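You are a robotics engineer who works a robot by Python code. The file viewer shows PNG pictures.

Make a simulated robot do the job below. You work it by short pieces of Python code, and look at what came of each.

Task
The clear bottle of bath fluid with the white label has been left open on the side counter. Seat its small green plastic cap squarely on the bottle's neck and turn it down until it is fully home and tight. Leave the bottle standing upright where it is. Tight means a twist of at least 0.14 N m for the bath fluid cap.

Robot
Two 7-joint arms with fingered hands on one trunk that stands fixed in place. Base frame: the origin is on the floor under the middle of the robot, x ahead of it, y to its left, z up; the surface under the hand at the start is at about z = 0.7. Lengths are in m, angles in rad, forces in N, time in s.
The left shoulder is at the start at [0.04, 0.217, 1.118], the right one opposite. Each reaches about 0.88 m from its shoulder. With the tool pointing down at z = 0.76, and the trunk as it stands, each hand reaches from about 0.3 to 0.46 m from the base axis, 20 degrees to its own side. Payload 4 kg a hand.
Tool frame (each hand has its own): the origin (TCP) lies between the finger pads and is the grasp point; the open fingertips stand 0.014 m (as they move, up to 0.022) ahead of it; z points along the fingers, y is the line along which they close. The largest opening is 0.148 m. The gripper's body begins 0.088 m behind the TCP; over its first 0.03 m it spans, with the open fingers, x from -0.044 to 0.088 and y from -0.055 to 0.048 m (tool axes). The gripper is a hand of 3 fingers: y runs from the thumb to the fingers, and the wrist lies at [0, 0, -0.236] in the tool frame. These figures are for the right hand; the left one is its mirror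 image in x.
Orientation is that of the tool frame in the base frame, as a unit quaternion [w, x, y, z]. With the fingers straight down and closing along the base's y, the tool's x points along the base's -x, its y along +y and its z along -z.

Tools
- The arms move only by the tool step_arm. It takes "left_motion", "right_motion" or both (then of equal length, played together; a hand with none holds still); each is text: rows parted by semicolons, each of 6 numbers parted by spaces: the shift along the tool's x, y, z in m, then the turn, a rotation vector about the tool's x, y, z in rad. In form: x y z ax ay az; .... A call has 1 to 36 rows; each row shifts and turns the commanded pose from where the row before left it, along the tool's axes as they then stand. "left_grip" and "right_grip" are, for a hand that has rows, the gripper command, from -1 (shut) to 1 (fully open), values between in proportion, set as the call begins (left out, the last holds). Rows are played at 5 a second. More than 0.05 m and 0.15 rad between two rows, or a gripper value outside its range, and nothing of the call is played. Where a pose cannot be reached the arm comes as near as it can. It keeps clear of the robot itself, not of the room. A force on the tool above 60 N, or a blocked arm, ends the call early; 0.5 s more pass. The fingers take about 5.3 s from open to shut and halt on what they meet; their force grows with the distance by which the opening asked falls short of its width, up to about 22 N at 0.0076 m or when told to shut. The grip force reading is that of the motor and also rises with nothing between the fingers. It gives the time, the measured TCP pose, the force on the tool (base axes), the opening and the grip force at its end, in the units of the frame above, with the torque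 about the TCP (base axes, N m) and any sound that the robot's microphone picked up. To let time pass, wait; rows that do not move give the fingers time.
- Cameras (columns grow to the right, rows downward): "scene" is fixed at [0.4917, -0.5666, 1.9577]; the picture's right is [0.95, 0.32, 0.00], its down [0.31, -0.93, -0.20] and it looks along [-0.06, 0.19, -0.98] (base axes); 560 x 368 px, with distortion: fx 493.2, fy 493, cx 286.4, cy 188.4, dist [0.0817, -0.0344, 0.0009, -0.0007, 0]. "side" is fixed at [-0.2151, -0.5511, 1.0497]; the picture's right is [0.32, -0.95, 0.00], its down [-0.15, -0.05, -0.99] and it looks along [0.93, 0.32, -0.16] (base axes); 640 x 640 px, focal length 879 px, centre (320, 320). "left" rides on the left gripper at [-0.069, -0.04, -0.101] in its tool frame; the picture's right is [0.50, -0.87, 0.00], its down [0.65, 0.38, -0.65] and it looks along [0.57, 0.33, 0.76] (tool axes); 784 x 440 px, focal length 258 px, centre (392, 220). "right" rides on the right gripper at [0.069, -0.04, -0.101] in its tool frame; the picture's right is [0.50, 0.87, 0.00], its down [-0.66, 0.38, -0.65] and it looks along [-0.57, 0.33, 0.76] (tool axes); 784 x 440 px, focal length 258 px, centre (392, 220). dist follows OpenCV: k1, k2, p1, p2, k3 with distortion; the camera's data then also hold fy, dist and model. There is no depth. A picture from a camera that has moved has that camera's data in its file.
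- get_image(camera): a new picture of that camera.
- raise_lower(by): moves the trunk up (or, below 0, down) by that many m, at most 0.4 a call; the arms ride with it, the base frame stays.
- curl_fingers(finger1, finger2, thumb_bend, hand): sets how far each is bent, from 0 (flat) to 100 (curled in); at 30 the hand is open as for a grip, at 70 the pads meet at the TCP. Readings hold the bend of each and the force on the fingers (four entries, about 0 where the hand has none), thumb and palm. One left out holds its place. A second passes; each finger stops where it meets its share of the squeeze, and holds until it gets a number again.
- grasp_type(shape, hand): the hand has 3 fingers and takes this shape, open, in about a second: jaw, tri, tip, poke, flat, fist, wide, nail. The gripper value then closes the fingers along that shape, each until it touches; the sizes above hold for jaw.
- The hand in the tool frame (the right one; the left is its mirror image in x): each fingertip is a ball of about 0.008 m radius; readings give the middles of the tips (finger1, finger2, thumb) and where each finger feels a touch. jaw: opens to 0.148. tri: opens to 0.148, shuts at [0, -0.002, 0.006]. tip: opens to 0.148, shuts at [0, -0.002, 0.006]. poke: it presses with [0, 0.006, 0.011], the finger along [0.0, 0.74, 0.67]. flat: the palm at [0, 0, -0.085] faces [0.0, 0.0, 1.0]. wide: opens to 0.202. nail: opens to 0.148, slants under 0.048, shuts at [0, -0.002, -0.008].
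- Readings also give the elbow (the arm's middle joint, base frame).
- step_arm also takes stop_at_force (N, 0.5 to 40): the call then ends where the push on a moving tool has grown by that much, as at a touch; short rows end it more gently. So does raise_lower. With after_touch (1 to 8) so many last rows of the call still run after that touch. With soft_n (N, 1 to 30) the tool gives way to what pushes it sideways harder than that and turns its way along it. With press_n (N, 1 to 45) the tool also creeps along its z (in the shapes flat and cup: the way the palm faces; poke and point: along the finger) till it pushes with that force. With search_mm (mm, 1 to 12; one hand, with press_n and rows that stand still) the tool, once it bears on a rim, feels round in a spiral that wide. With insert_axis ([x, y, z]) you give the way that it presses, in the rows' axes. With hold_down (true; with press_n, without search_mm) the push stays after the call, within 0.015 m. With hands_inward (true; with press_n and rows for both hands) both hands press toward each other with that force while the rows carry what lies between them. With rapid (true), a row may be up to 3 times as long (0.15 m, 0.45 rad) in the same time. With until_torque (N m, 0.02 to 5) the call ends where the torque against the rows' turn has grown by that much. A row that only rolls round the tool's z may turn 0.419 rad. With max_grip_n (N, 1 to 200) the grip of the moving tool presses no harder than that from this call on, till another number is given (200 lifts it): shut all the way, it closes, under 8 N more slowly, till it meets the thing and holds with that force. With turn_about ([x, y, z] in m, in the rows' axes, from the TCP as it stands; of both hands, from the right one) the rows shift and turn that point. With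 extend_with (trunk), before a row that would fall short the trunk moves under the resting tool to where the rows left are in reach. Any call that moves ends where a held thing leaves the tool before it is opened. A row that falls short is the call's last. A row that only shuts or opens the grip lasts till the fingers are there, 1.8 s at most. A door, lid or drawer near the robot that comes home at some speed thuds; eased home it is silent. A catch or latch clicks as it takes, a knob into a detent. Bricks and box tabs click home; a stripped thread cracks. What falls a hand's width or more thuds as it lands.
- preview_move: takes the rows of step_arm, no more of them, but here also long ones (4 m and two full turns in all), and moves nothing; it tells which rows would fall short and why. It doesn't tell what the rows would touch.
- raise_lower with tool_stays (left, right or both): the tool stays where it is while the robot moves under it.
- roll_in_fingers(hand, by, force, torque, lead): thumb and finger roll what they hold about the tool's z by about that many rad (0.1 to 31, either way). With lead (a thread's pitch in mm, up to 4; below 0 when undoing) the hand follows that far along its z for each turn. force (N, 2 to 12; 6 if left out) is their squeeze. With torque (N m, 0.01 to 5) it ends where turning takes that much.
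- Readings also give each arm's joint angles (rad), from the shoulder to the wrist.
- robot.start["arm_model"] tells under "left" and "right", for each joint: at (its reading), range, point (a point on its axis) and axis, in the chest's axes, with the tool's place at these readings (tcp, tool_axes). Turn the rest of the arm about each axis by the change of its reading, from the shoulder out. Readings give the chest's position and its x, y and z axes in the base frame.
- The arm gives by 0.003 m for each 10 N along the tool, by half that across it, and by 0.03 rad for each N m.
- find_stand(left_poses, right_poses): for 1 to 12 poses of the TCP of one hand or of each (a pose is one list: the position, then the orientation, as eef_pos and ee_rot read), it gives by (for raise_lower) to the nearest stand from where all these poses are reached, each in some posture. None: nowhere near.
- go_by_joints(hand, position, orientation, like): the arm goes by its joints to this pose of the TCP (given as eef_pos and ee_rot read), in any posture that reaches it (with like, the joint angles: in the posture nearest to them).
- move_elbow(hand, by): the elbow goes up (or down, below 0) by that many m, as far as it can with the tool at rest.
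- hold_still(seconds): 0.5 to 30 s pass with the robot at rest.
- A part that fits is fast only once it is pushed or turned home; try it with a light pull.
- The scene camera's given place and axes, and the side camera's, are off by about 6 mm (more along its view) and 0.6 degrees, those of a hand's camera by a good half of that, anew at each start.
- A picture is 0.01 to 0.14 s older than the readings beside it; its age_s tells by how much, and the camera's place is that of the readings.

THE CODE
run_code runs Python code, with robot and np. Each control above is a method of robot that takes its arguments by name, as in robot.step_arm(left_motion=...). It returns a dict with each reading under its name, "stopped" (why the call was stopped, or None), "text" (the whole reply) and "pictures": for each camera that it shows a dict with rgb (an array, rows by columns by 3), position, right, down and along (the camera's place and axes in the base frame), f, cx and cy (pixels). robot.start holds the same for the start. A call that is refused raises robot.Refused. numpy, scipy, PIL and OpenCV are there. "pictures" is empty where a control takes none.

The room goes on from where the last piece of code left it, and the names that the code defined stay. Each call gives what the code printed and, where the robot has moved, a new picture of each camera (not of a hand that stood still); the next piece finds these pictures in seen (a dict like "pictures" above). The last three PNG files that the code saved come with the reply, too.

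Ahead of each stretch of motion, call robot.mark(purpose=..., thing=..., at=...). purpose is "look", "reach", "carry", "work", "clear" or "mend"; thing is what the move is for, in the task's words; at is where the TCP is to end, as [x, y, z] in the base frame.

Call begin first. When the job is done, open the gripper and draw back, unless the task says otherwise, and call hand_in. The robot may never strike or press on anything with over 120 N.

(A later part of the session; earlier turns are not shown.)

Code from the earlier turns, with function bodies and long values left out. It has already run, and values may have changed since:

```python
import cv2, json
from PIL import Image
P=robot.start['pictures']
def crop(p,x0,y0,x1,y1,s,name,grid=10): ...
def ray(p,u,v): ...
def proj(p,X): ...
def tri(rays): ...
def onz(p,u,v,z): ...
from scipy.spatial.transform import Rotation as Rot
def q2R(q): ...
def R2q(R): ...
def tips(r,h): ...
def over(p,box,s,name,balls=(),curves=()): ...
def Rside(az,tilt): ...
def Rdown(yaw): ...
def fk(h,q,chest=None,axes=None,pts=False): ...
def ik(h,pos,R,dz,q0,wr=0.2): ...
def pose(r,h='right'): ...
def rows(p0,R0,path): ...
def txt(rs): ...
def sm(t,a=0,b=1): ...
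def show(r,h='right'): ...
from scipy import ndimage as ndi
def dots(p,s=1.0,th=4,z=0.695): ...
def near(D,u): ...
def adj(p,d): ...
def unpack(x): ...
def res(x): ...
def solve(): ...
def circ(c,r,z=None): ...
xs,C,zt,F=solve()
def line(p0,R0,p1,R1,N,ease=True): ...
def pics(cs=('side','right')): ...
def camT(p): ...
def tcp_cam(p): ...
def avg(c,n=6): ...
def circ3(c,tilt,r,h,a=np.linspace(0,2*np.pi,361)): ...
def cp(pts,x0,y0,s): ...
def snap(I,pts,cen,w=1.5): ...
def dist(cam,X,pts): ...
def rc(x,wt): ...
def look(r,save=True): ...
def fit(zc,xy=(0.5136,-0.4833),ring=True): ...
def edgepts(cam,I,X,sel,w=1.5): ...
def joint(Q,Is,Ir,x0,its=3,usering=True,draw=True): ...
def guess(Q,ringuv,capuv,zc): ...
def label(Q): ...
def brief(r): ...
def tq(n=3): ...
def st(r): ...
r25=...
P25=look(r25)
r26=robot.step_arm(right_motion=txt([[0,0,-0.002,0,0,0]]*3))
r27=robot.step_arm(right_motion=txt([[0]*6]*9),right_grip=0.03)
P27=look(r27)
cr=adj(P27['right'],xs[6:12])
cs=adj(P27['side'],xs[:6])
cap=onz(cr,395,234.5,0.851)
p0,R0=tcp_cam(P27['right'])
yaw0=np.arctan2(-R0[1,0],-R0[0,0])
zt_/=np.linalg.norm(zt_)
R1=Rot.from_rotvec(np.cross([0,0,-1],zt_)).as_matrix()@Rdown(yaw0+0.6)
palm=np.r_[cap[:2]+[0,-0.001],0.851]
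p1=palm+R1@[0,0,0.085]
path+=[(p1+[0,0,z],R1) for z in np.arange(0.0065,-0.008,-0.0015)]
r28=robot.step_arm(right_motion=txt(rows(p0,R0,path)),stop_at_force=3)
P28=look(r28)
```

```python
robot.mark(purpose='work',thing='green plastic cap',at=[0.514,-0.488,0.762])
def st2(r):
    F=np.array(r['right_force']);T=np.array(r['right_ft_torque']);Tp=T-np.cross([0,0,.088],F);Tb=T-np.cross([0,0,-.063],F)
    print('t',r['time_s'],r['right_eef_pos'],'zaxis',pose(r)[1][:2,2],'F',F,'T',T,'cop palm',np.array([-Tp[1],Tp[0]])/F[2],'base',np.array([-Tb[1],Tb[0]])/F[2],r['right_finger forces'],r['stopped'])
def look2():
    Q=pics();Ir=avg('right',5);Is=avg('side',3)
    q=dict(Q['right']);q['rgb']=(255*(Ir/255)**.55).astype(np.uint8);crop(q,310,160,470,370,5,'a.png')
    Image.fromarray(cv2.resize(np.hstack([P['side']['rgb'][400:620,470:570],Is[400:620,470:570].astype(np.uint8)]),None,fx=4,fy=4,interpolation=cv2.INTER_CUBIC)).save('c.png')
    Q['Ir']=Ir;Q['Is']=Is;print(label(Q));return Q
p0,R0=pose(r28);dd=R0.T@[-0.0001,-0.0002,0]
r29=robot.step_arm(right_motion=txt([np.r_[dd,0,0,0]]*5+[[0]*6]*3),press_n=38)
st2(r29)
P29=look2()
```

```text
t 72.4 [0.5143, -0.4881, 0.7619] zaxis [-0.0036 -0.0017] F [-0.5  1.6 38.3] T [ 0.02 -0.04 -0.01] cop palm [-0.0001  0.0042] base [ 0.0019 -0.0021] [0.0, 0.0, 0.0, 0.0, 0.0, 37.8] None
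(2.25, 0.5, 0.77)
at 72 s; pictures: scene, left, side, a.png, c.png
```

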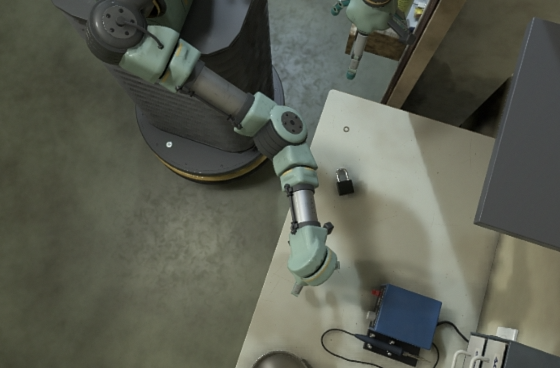

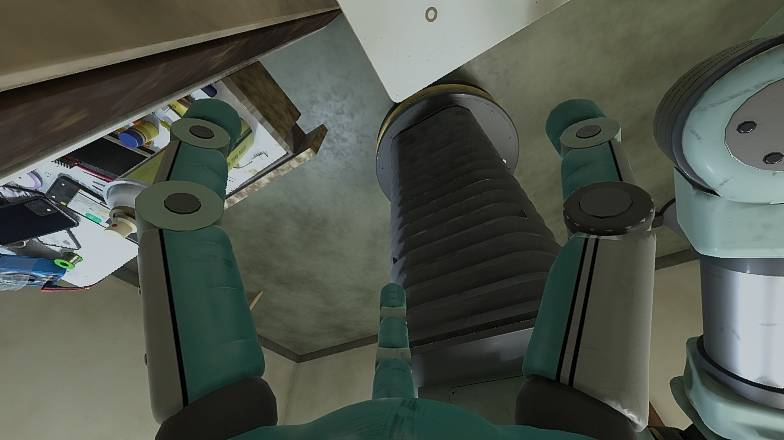

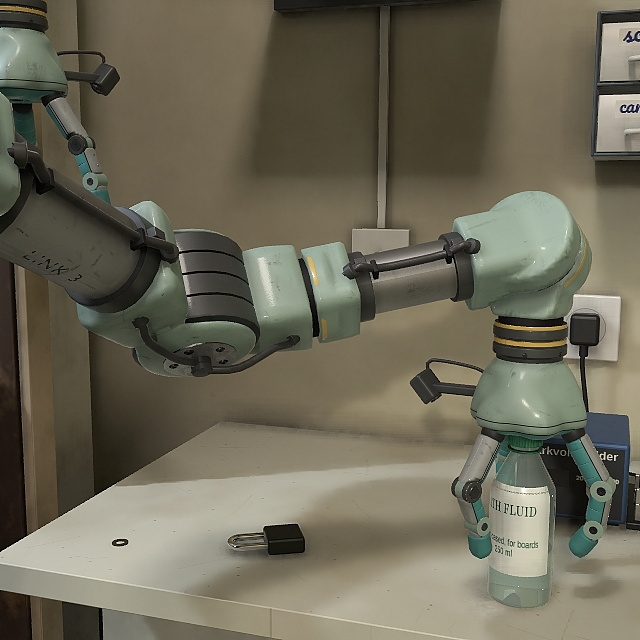

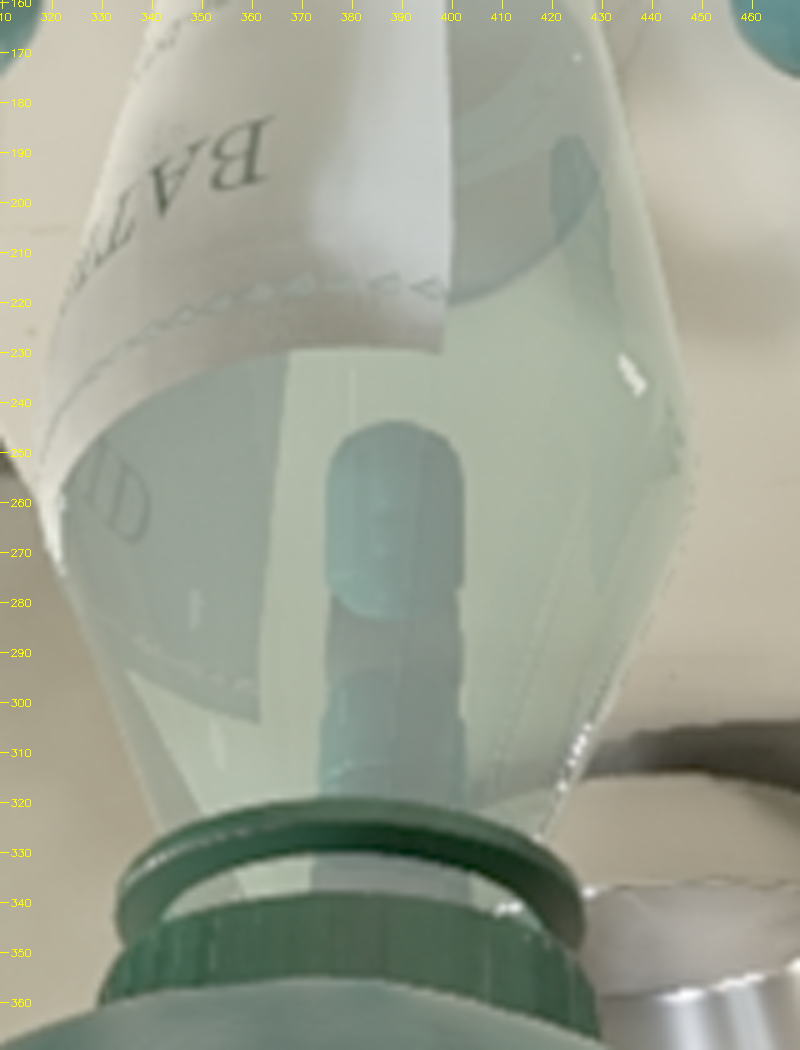

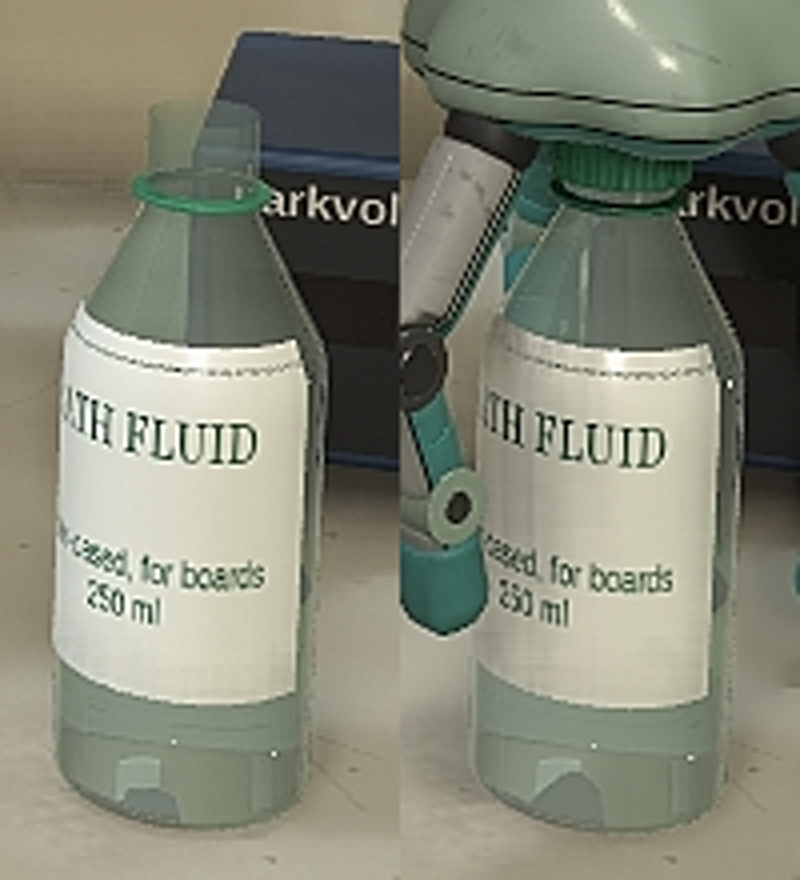

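```python
PC=[-0.0013,-0.0022,-0.089]
r30=robot.step_arm(right_motion=txt([[0,0,0,0,0,.02]]*10),press_n=39,turn_about=PC,until_torque=0.21)
st2(r30);print(r29['right_ee_rot'],r30['right_ee_rot'],r30['text'].split('\n')[-2:])
P30=look2()
```

```text
t 75.8 [0.5146, -0.4881, 0.7619] zaxis [0.0038 0.0014] F [-1.1  0.2 39.4] T [-0.01  0.03  0.2 ] cop palm [-0.0032  0.0002] base [ 0.001  -0.0006] [0.0, 0.0, 0.0, 0.0, 0.0, 39.6] None
[0.0, 0.901, 0.434, -0.002] [0.0, 0.938, 0.346, 0.002] ['chest position: [0.0016, 0.0029, 1.1179]', 'chest axes: [[1.0, 0.0, -0.0008], [0.0, 1.0, -0.0026], [0.0008, 0.0026, 1.0]]']
(1.25, 0.25, 0.74)
at 76 s; pictures: scene, right, side, a.png, c.png
```

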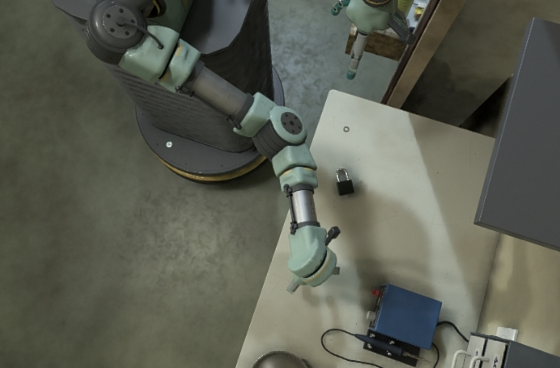

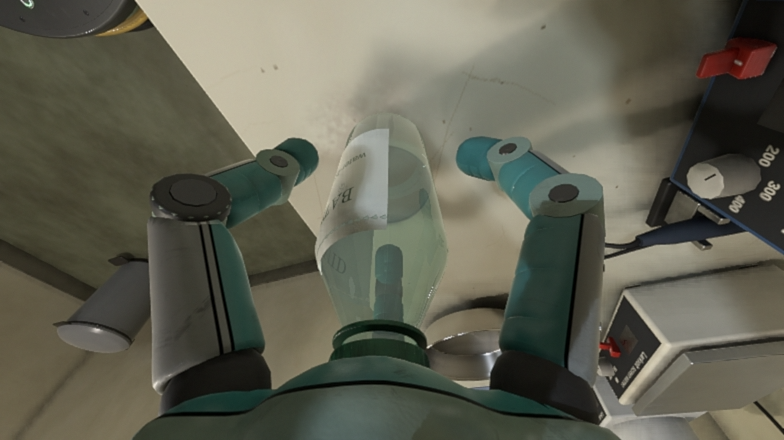

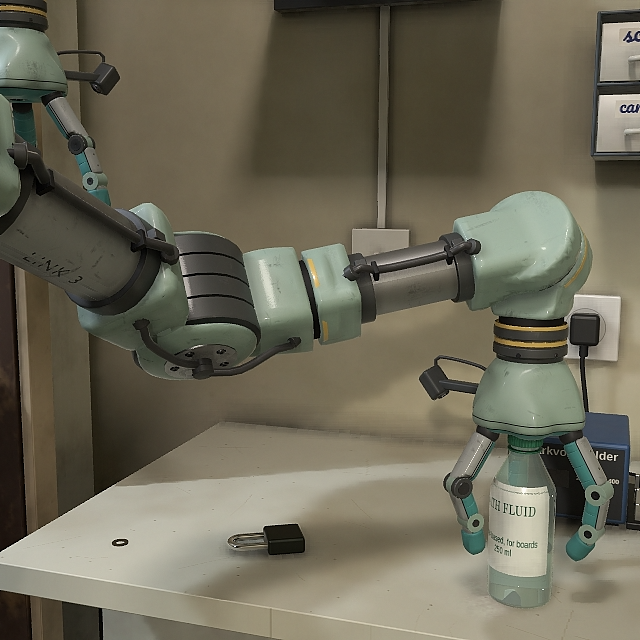

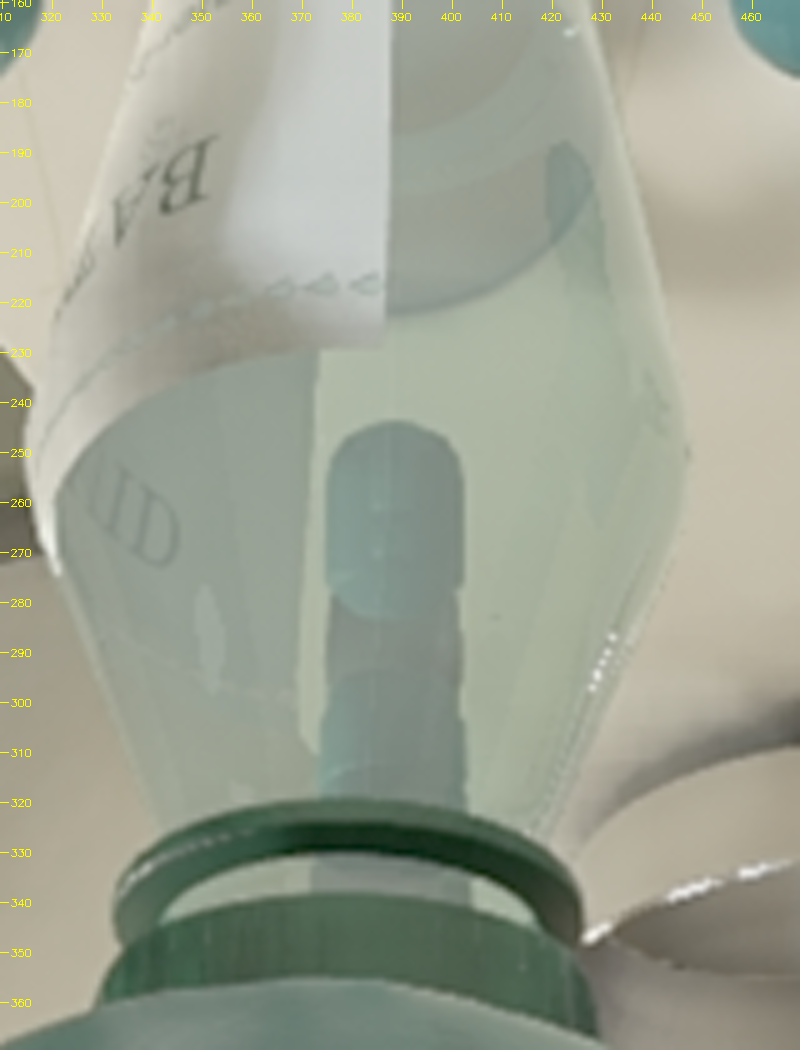

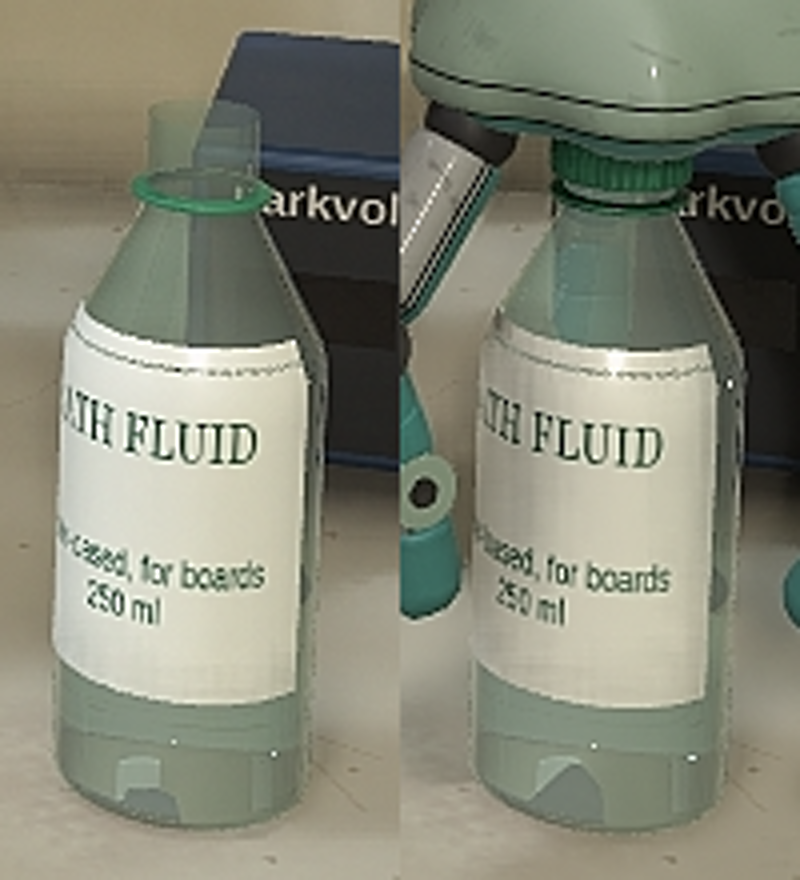

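```python
r31=robot.step_arm(right_motion=txt([[0,0,0,0,0,.015]]*7),press_n=39,turn_about=PC,until_torque=0.07)
st2(r31);print(r31['right_ee_rot'],[l for l in r31['text'].split('\n') if not l.startswith(('left_','right_','chest','trunk'))])
h=tq(2)
P31=look2()
ims=[cv2.resize(np.clip(Q['Is'][434:456,503:548]*1.8,0,255).astype(np.uint8),None,fx=16,fy=10,interpolation=cv2.INTER_CUBIC) for Q in(P29,P30,P31)]
Image.fromarray(np.vstack(ims)).save('b.png')
```

```text
t 77.6 [0.5147, -0.4882, 0.7618] zaxis [0.0019 0.0006] F [-0.6  1.3 39.2] T [-0.06 -0.01  0.28] cop palm [-0.0011  0.0014] base [ 0.0012 -0.0036] [0.0, 0.0, 0.0, 0.0, 0.0, 39.2] None
[0.0, 0.955, 0.296, 0.001] ['time_s: 77.6', "right joints allow a turn about the tool's z of: [0.698, -5.411]"]
tz [0.22 0.16] mean [-0.07  -0.015  0.19 ] F [-0.26, 0.76, 38.95] [0.0, 1.4, 38.3]
(0.25, 0.25, 0.69)
at 79 s; pictures: scene, right, side, a.png, c.png, b.png
```

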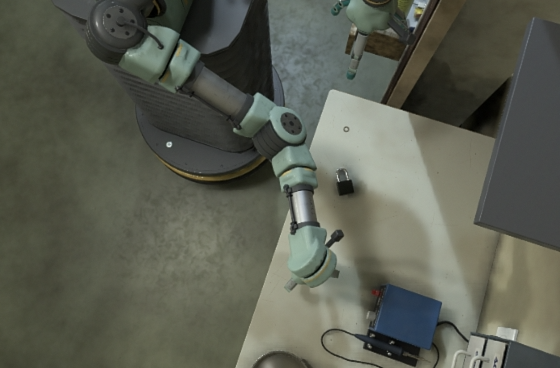

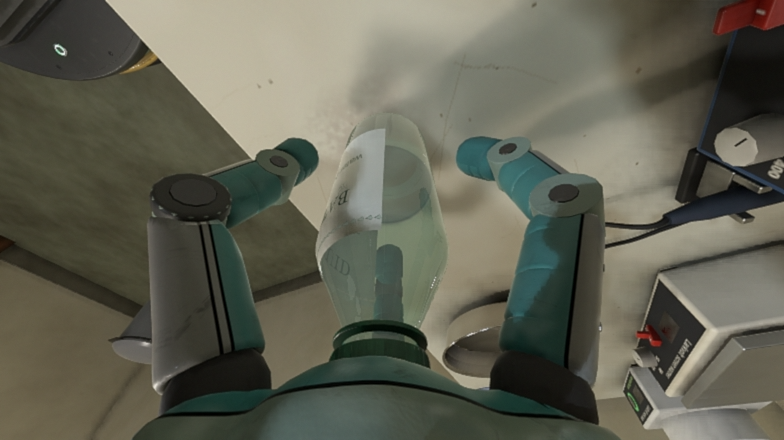

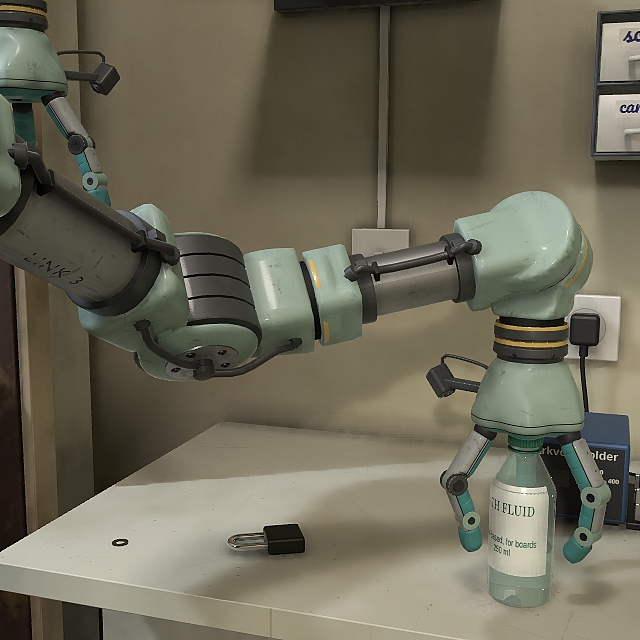

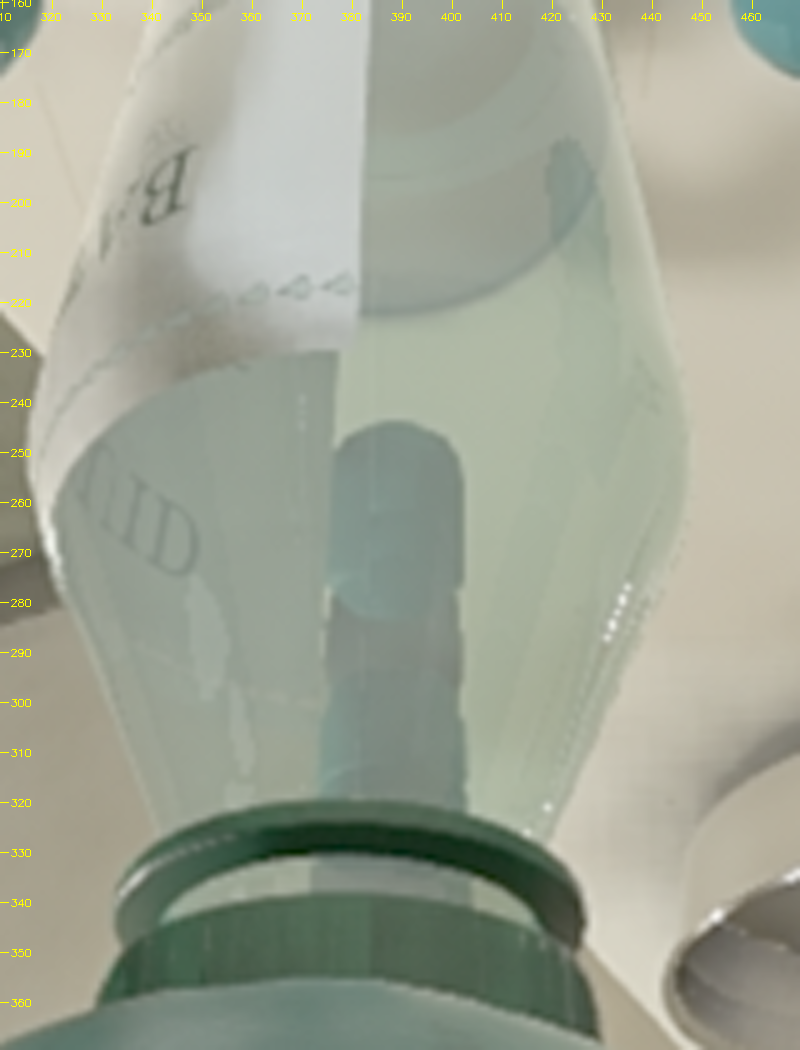

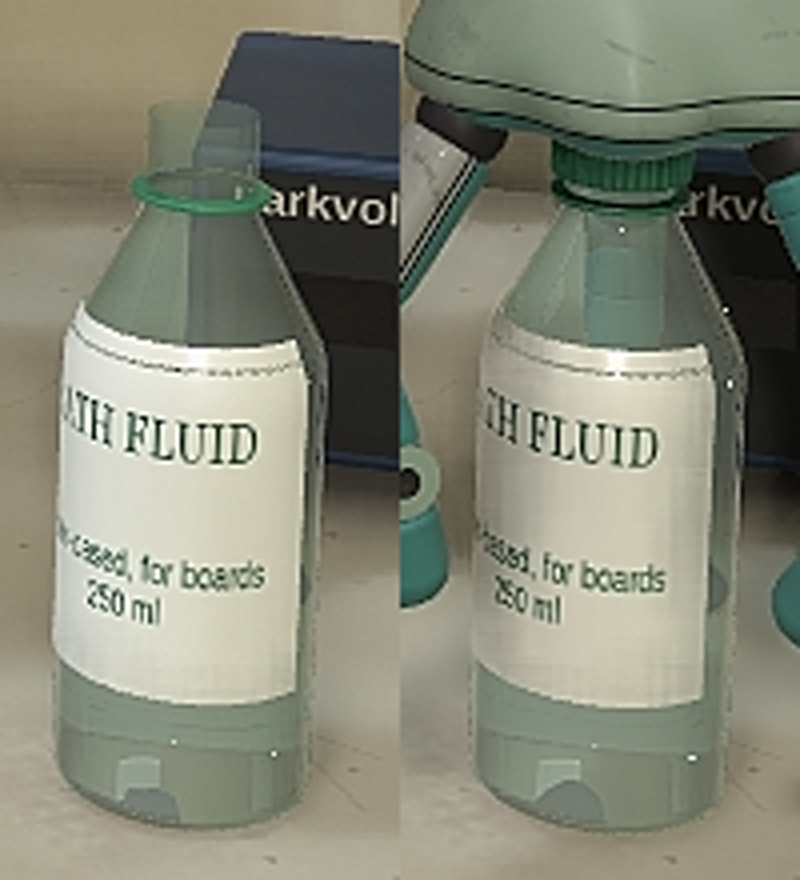

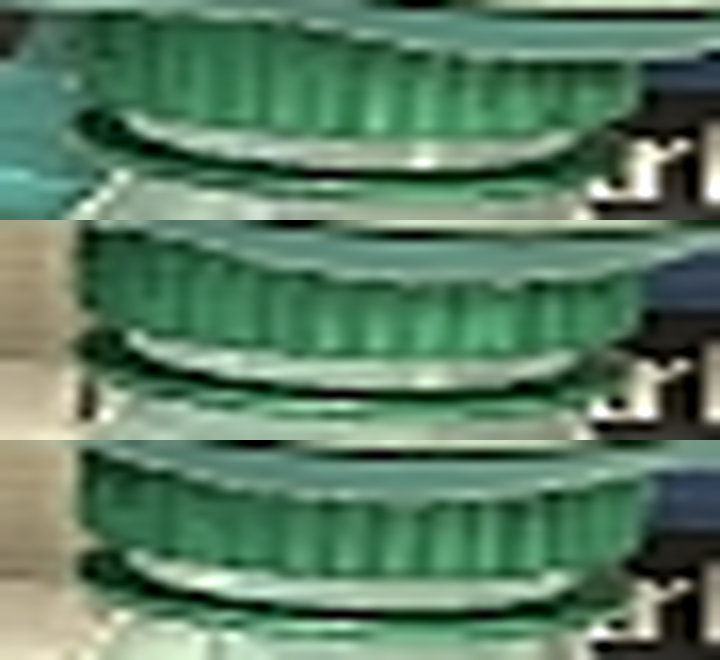

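```python
r32=robot.step_arm(right_motion=txt([[0,0,0,0,0,.02]]*7),press_n=39,turn_about=PC,until_torque=0.14)
st2(r32);print(r32['right_ee_rot'],[l for l in r32['text'].split('\n') if not l.startswith(('left_','right_','chest','trunk'))])
P32=look2()
ims=[cv2.resize(np.clip(Q['Is'][434:456,503:548]*1.8,0,255).astype(np.uint8),None,fx=16,fy=10,interpolation=cv2.INTER_CUBIC) for Q in(P30,P31,P32)]
Image.fromarray(np.vstack(ims)).save('b.png')
```

```text
t 81.3 [0.515, -0.489, 0.7616] zaxis [-0.0015 -0.0024] F [-0.3  1.9 38.9] T [-0.08 -0.06  0.25] cop palm [0.0009 0.0022] base [ 0.002  -0.0051] [0.0, 0.1, 0.1, 0.0, 0.1, 38.8] None
[0.001, 0.974, 0.228, -0.001] ['time_s: 81.3', "right joints allow a turn about the tool's z of: [0.524, -5.585]"]
(-1.0, -0.25, 0.63)
at 81 s; pictures: scene, right, side, a.png, c.png, b.png
```

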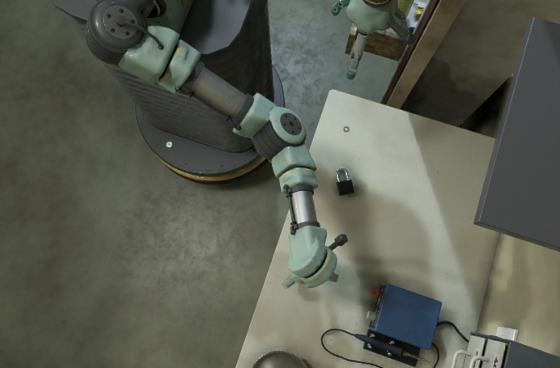

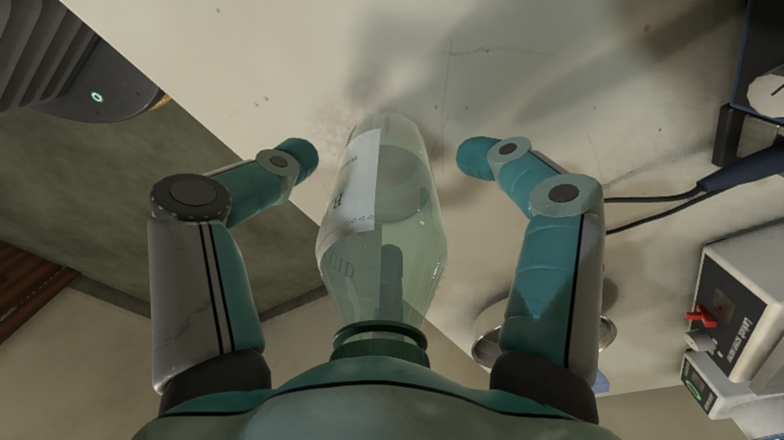

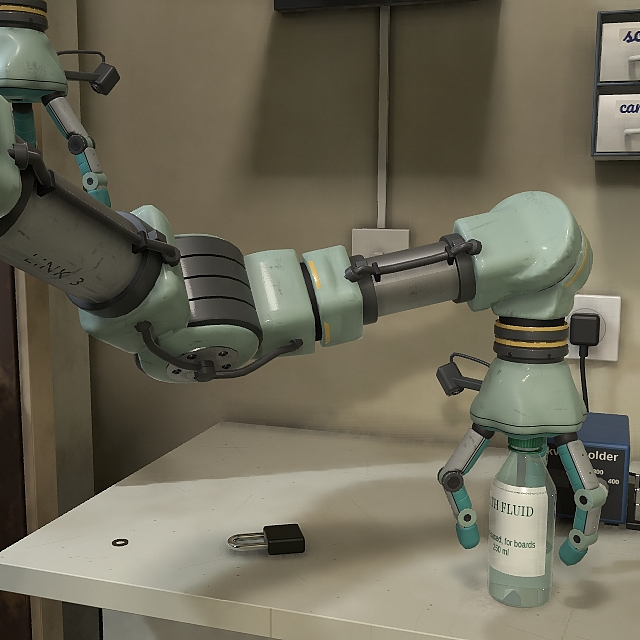

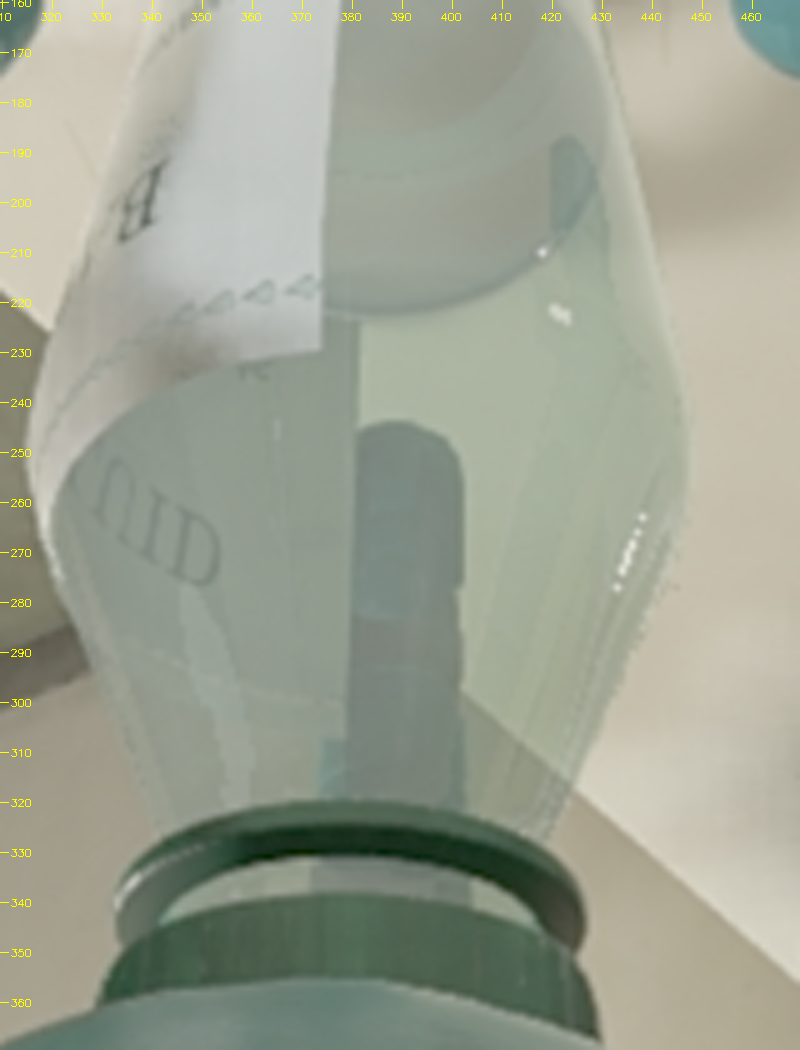

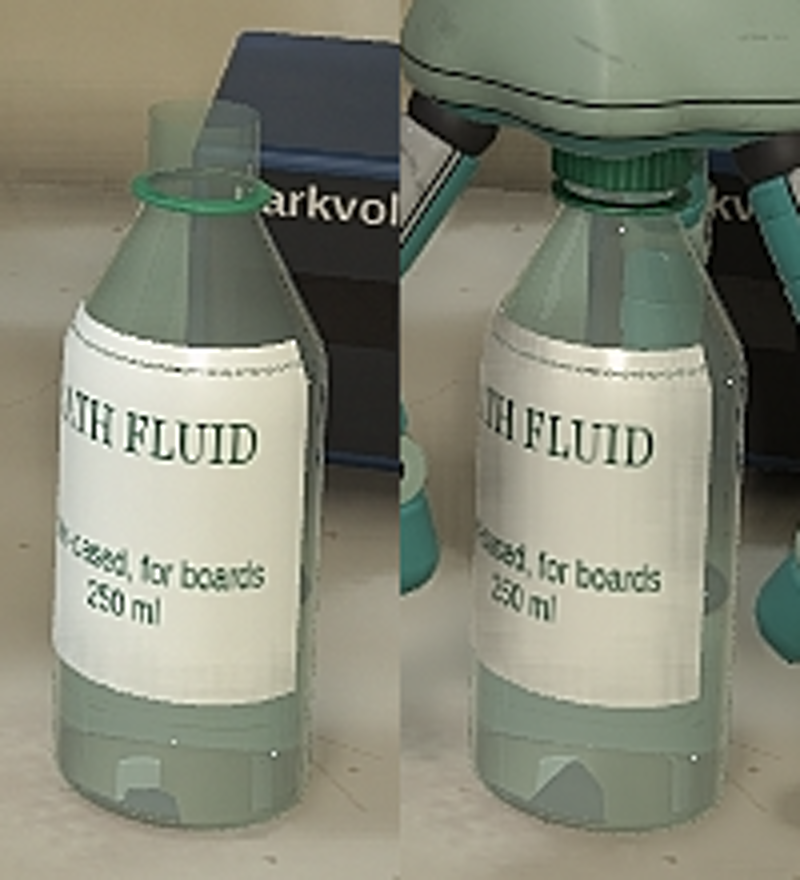

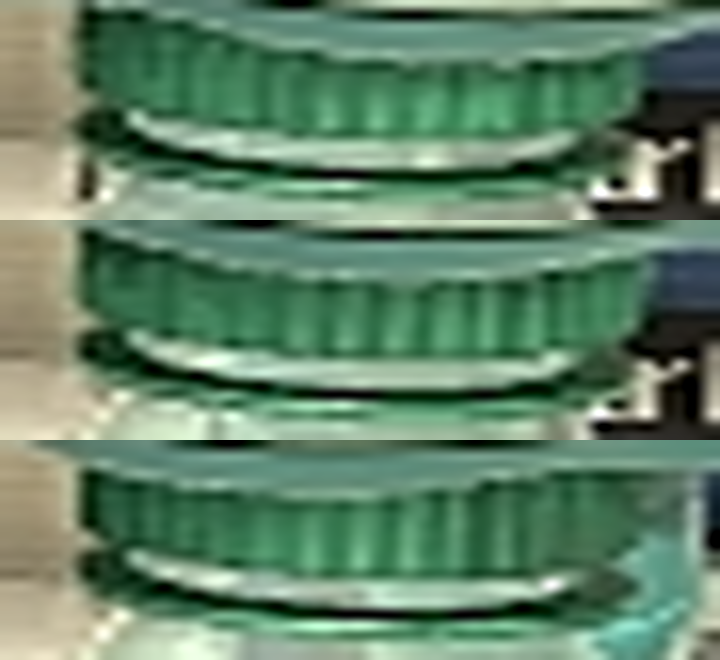

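```python
Qs=(P29,P30,P31,P32)
rowsI=[]
for Q in Qs:
    g=Q['Ir'][336:362,328:432,1];g=g-ndi.gaussian_filter1d(g,4,axis=1)
    rowsI.append(cv2.resize(np.clip(128+g*35,0,255).astype(np.uint8),None,fx=10,fy=7,interpolation=cv2.INTER_CUBIC))
Image.fromarray(np.vstack(rowsI)).save('a.png')
cs=adj(P32['side'],xs[:6])
ang=np.radians(np.arange(150,225,0.5))
def prof(Q,c):
    X=[np.c_[c[0]+.0143*np.cos(ang),c[1]+.0143*np.sin(ang),np.full(len(ang),z)] for z in (0.8375,0.8385,0.8395,0.8405)]
    v=np.mean([ndi.map_coordinates(Q['Is'][...,1],proj(cs,x)[:,::-1].T,order=3) for x in X],0);return v-ndi.gaussian_filter1d(v,10)
pr=[prof(Q,(0.5136,-0.4875)) for Q in Qs]
w=np.hanning(len(ang))
Ns=np.arange(24,60);amp=[sum(abs((p*w*np.exp(1j*n*ang)).sum()) for p in pr) for n in Ns];n=Ns[np.argmax(amp)];print('ribs',n)
print('phase deg',[round(np.degrees(np.angle((p*w*np.exp(1j*n*ang)).sum()))/n,2) for p in pr])
for Q in Qs:
    col=Q['Ir'][312:345,376:388].mean((1,2));d=np.diff(col)
    def e(a,b): s=np.abs(d[a:b]);return 312.5+(np.arange(a,b)*s).sum()/s.sum()
    print(round(e(3,11),2),round(e(14,21),2),round(e(22,30),2))
```

```text
ribs 37
phase deg [np.float64(2.21), np.float64(2.42), np.float64(-3.51), np.float64(-1.3)]
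319.13 330.29 337.79
319.42 330.33 337.74
319.72 330.62 337.78
319.61 330.97 337.89
at 81 s; pictures: a.png
```

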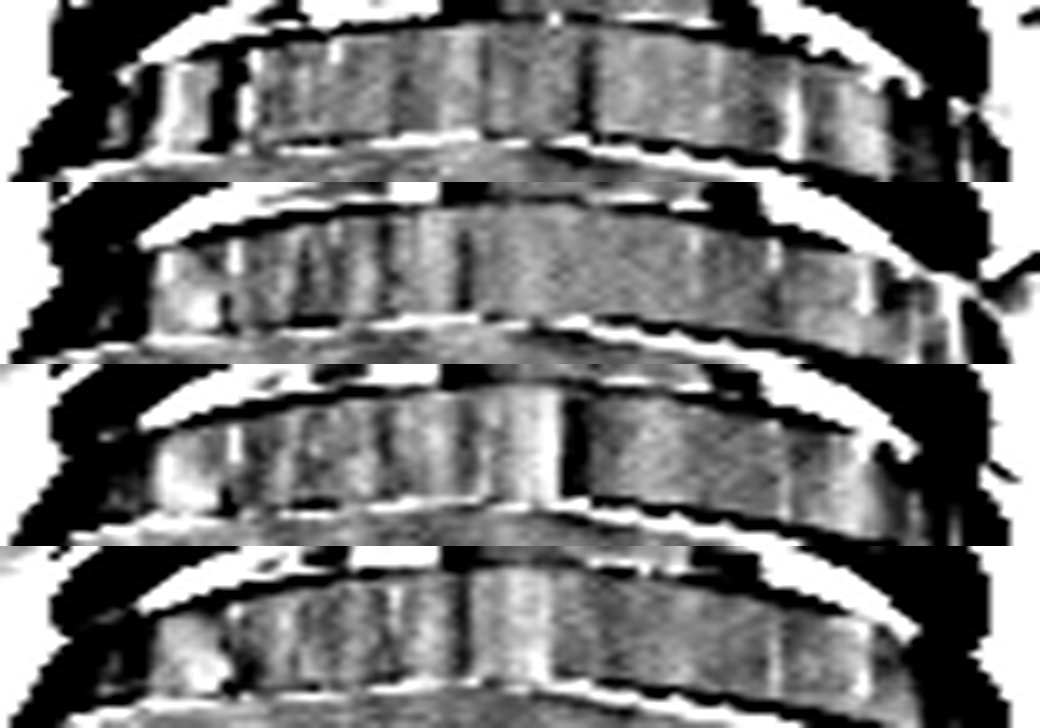

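```python
r33=robot.step_arm(right_motion=txt([[0,0,0,0,0,.04]]*6),press_n=39,turn_about=PC,until_torque=0.13)
st2(r33);print(r33['right_ee_rot'],[l for l in r33['text'].split('\n') if not l.startswith(('left_','right_','chest','trunk'))])
P33=look2()
```

```text
t 83.0 [0.5153, -0.4889, 0.7615] zaxis [-0.0044  0.0035] F [-0.3  1.1 38.4] T [-0.04  0.    0.29] cop palm [-0.0007  0.0015] base [ 0.0005 -0.0028] [0.1, 0.0, 0.1, 0.0, 0.1, 39.0] None
[-0.002, 0.994, 0.112, -0.002] ['time_s: 83.0', "right joints allow a turn about the tool's z of: [0.349, -5.76]"]
(-6.75, -0.25, 0.36)
at 83 s; pictures: scene, right, side, a.png, c.png
```

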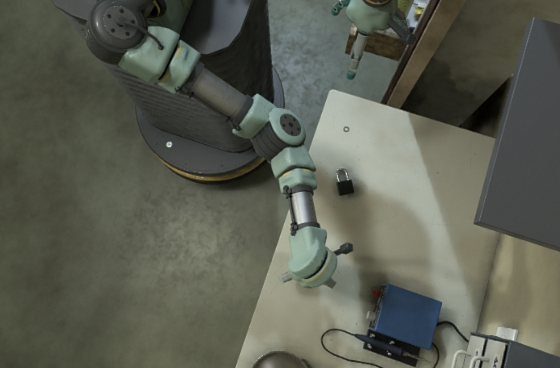

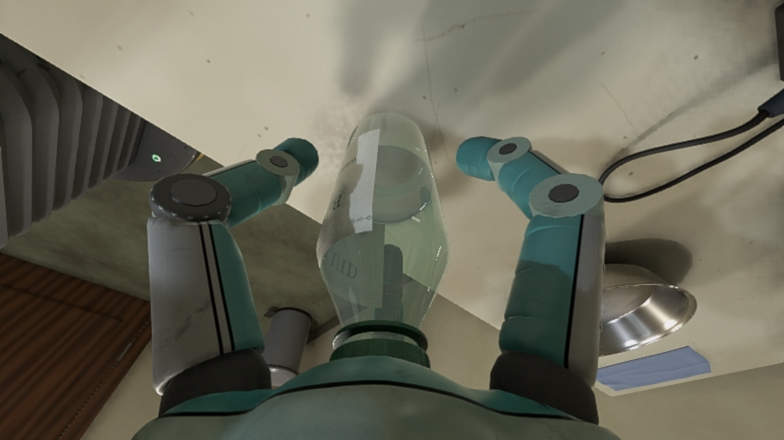

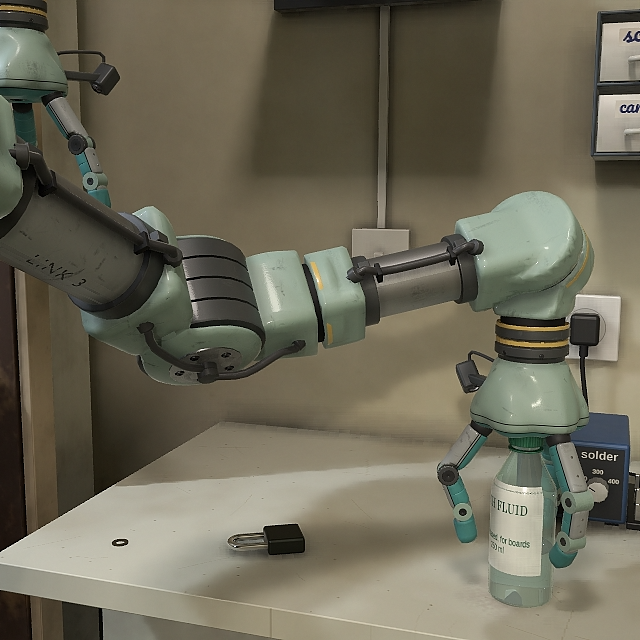

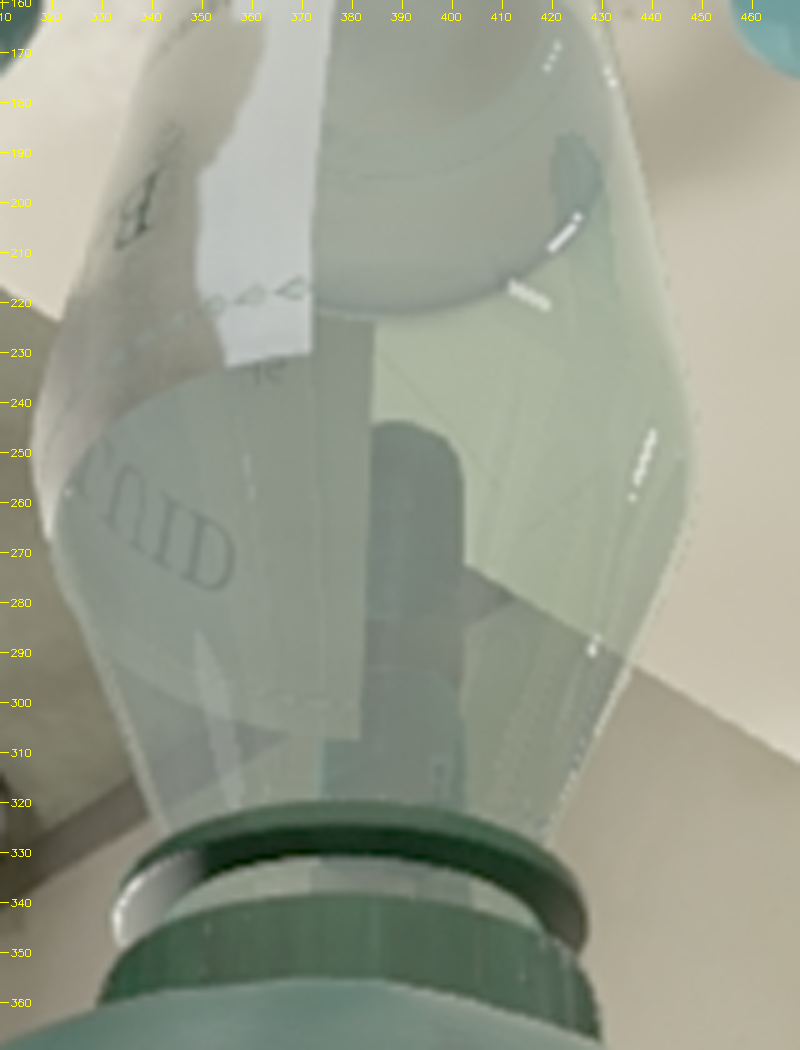

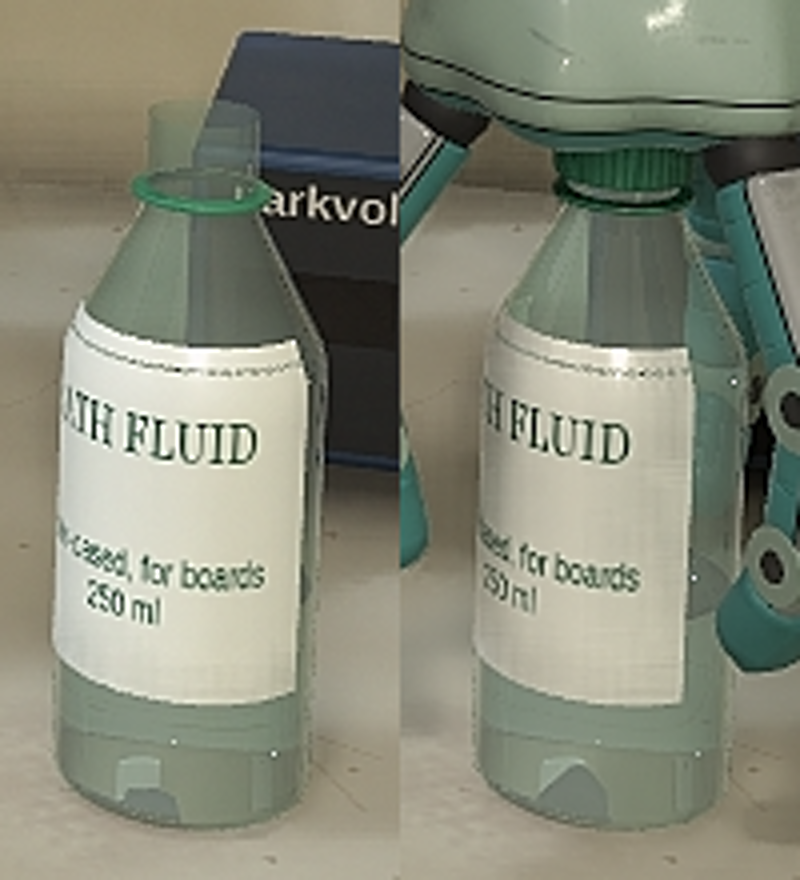

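```python
robot.mark(purpose='mend',thing='bottle of bath fluid',at=[0.515,-0.488,0.763])
p0,R0=pose(r33)
w=R0.T@np.cross([0,0,-1],[0.0105,-0.0085,-1])/6;dd=R0.T@[0.0005,0.001,0]/6
r34=robot.step_arm(right_motion=txt([np.r_[dd,w]]*6+[[0]*6]*3),press_n=5,turn_about=PC)
st2(r34)
if r34['right_force'][2]<8:
    r35=robot.step_arm(right_motion=txt([[0,0,0,0,0,-.073]]*5),press_n=5,turn_about=PC,until_torque=0.1)
    st2(r35)
P35=look2()
```

```text
t 85.0 [0.5133, -0.4896, 0.7619] zaxis [-0.0066  0.0053] F [ 0.  -1.   5.3] T [ 0.02  0.07 -0.02] cop palm [-0.0132 -0.0128] base [-0.0132  0.0157] [0.0, 0.0, 0.0, 0.0, 0.1, 5.4] None
t 86.7 [0.5132, -0.4894, 0.7619] zaxis [-0.005   0.0027] F [ 0.8 -0.6  4.5] T [ 0.05  0.07 -0.07] cop palm [ 0.0001 -0.0006] base [-0.0268  0.0195] [0.0, 0.0, 0.1, 0.1, 0.0, 4.8] None
(-1.25, -0.25, 0.55)
at 87 s; pictures: scene, right, left, side, a.png, c.png
```

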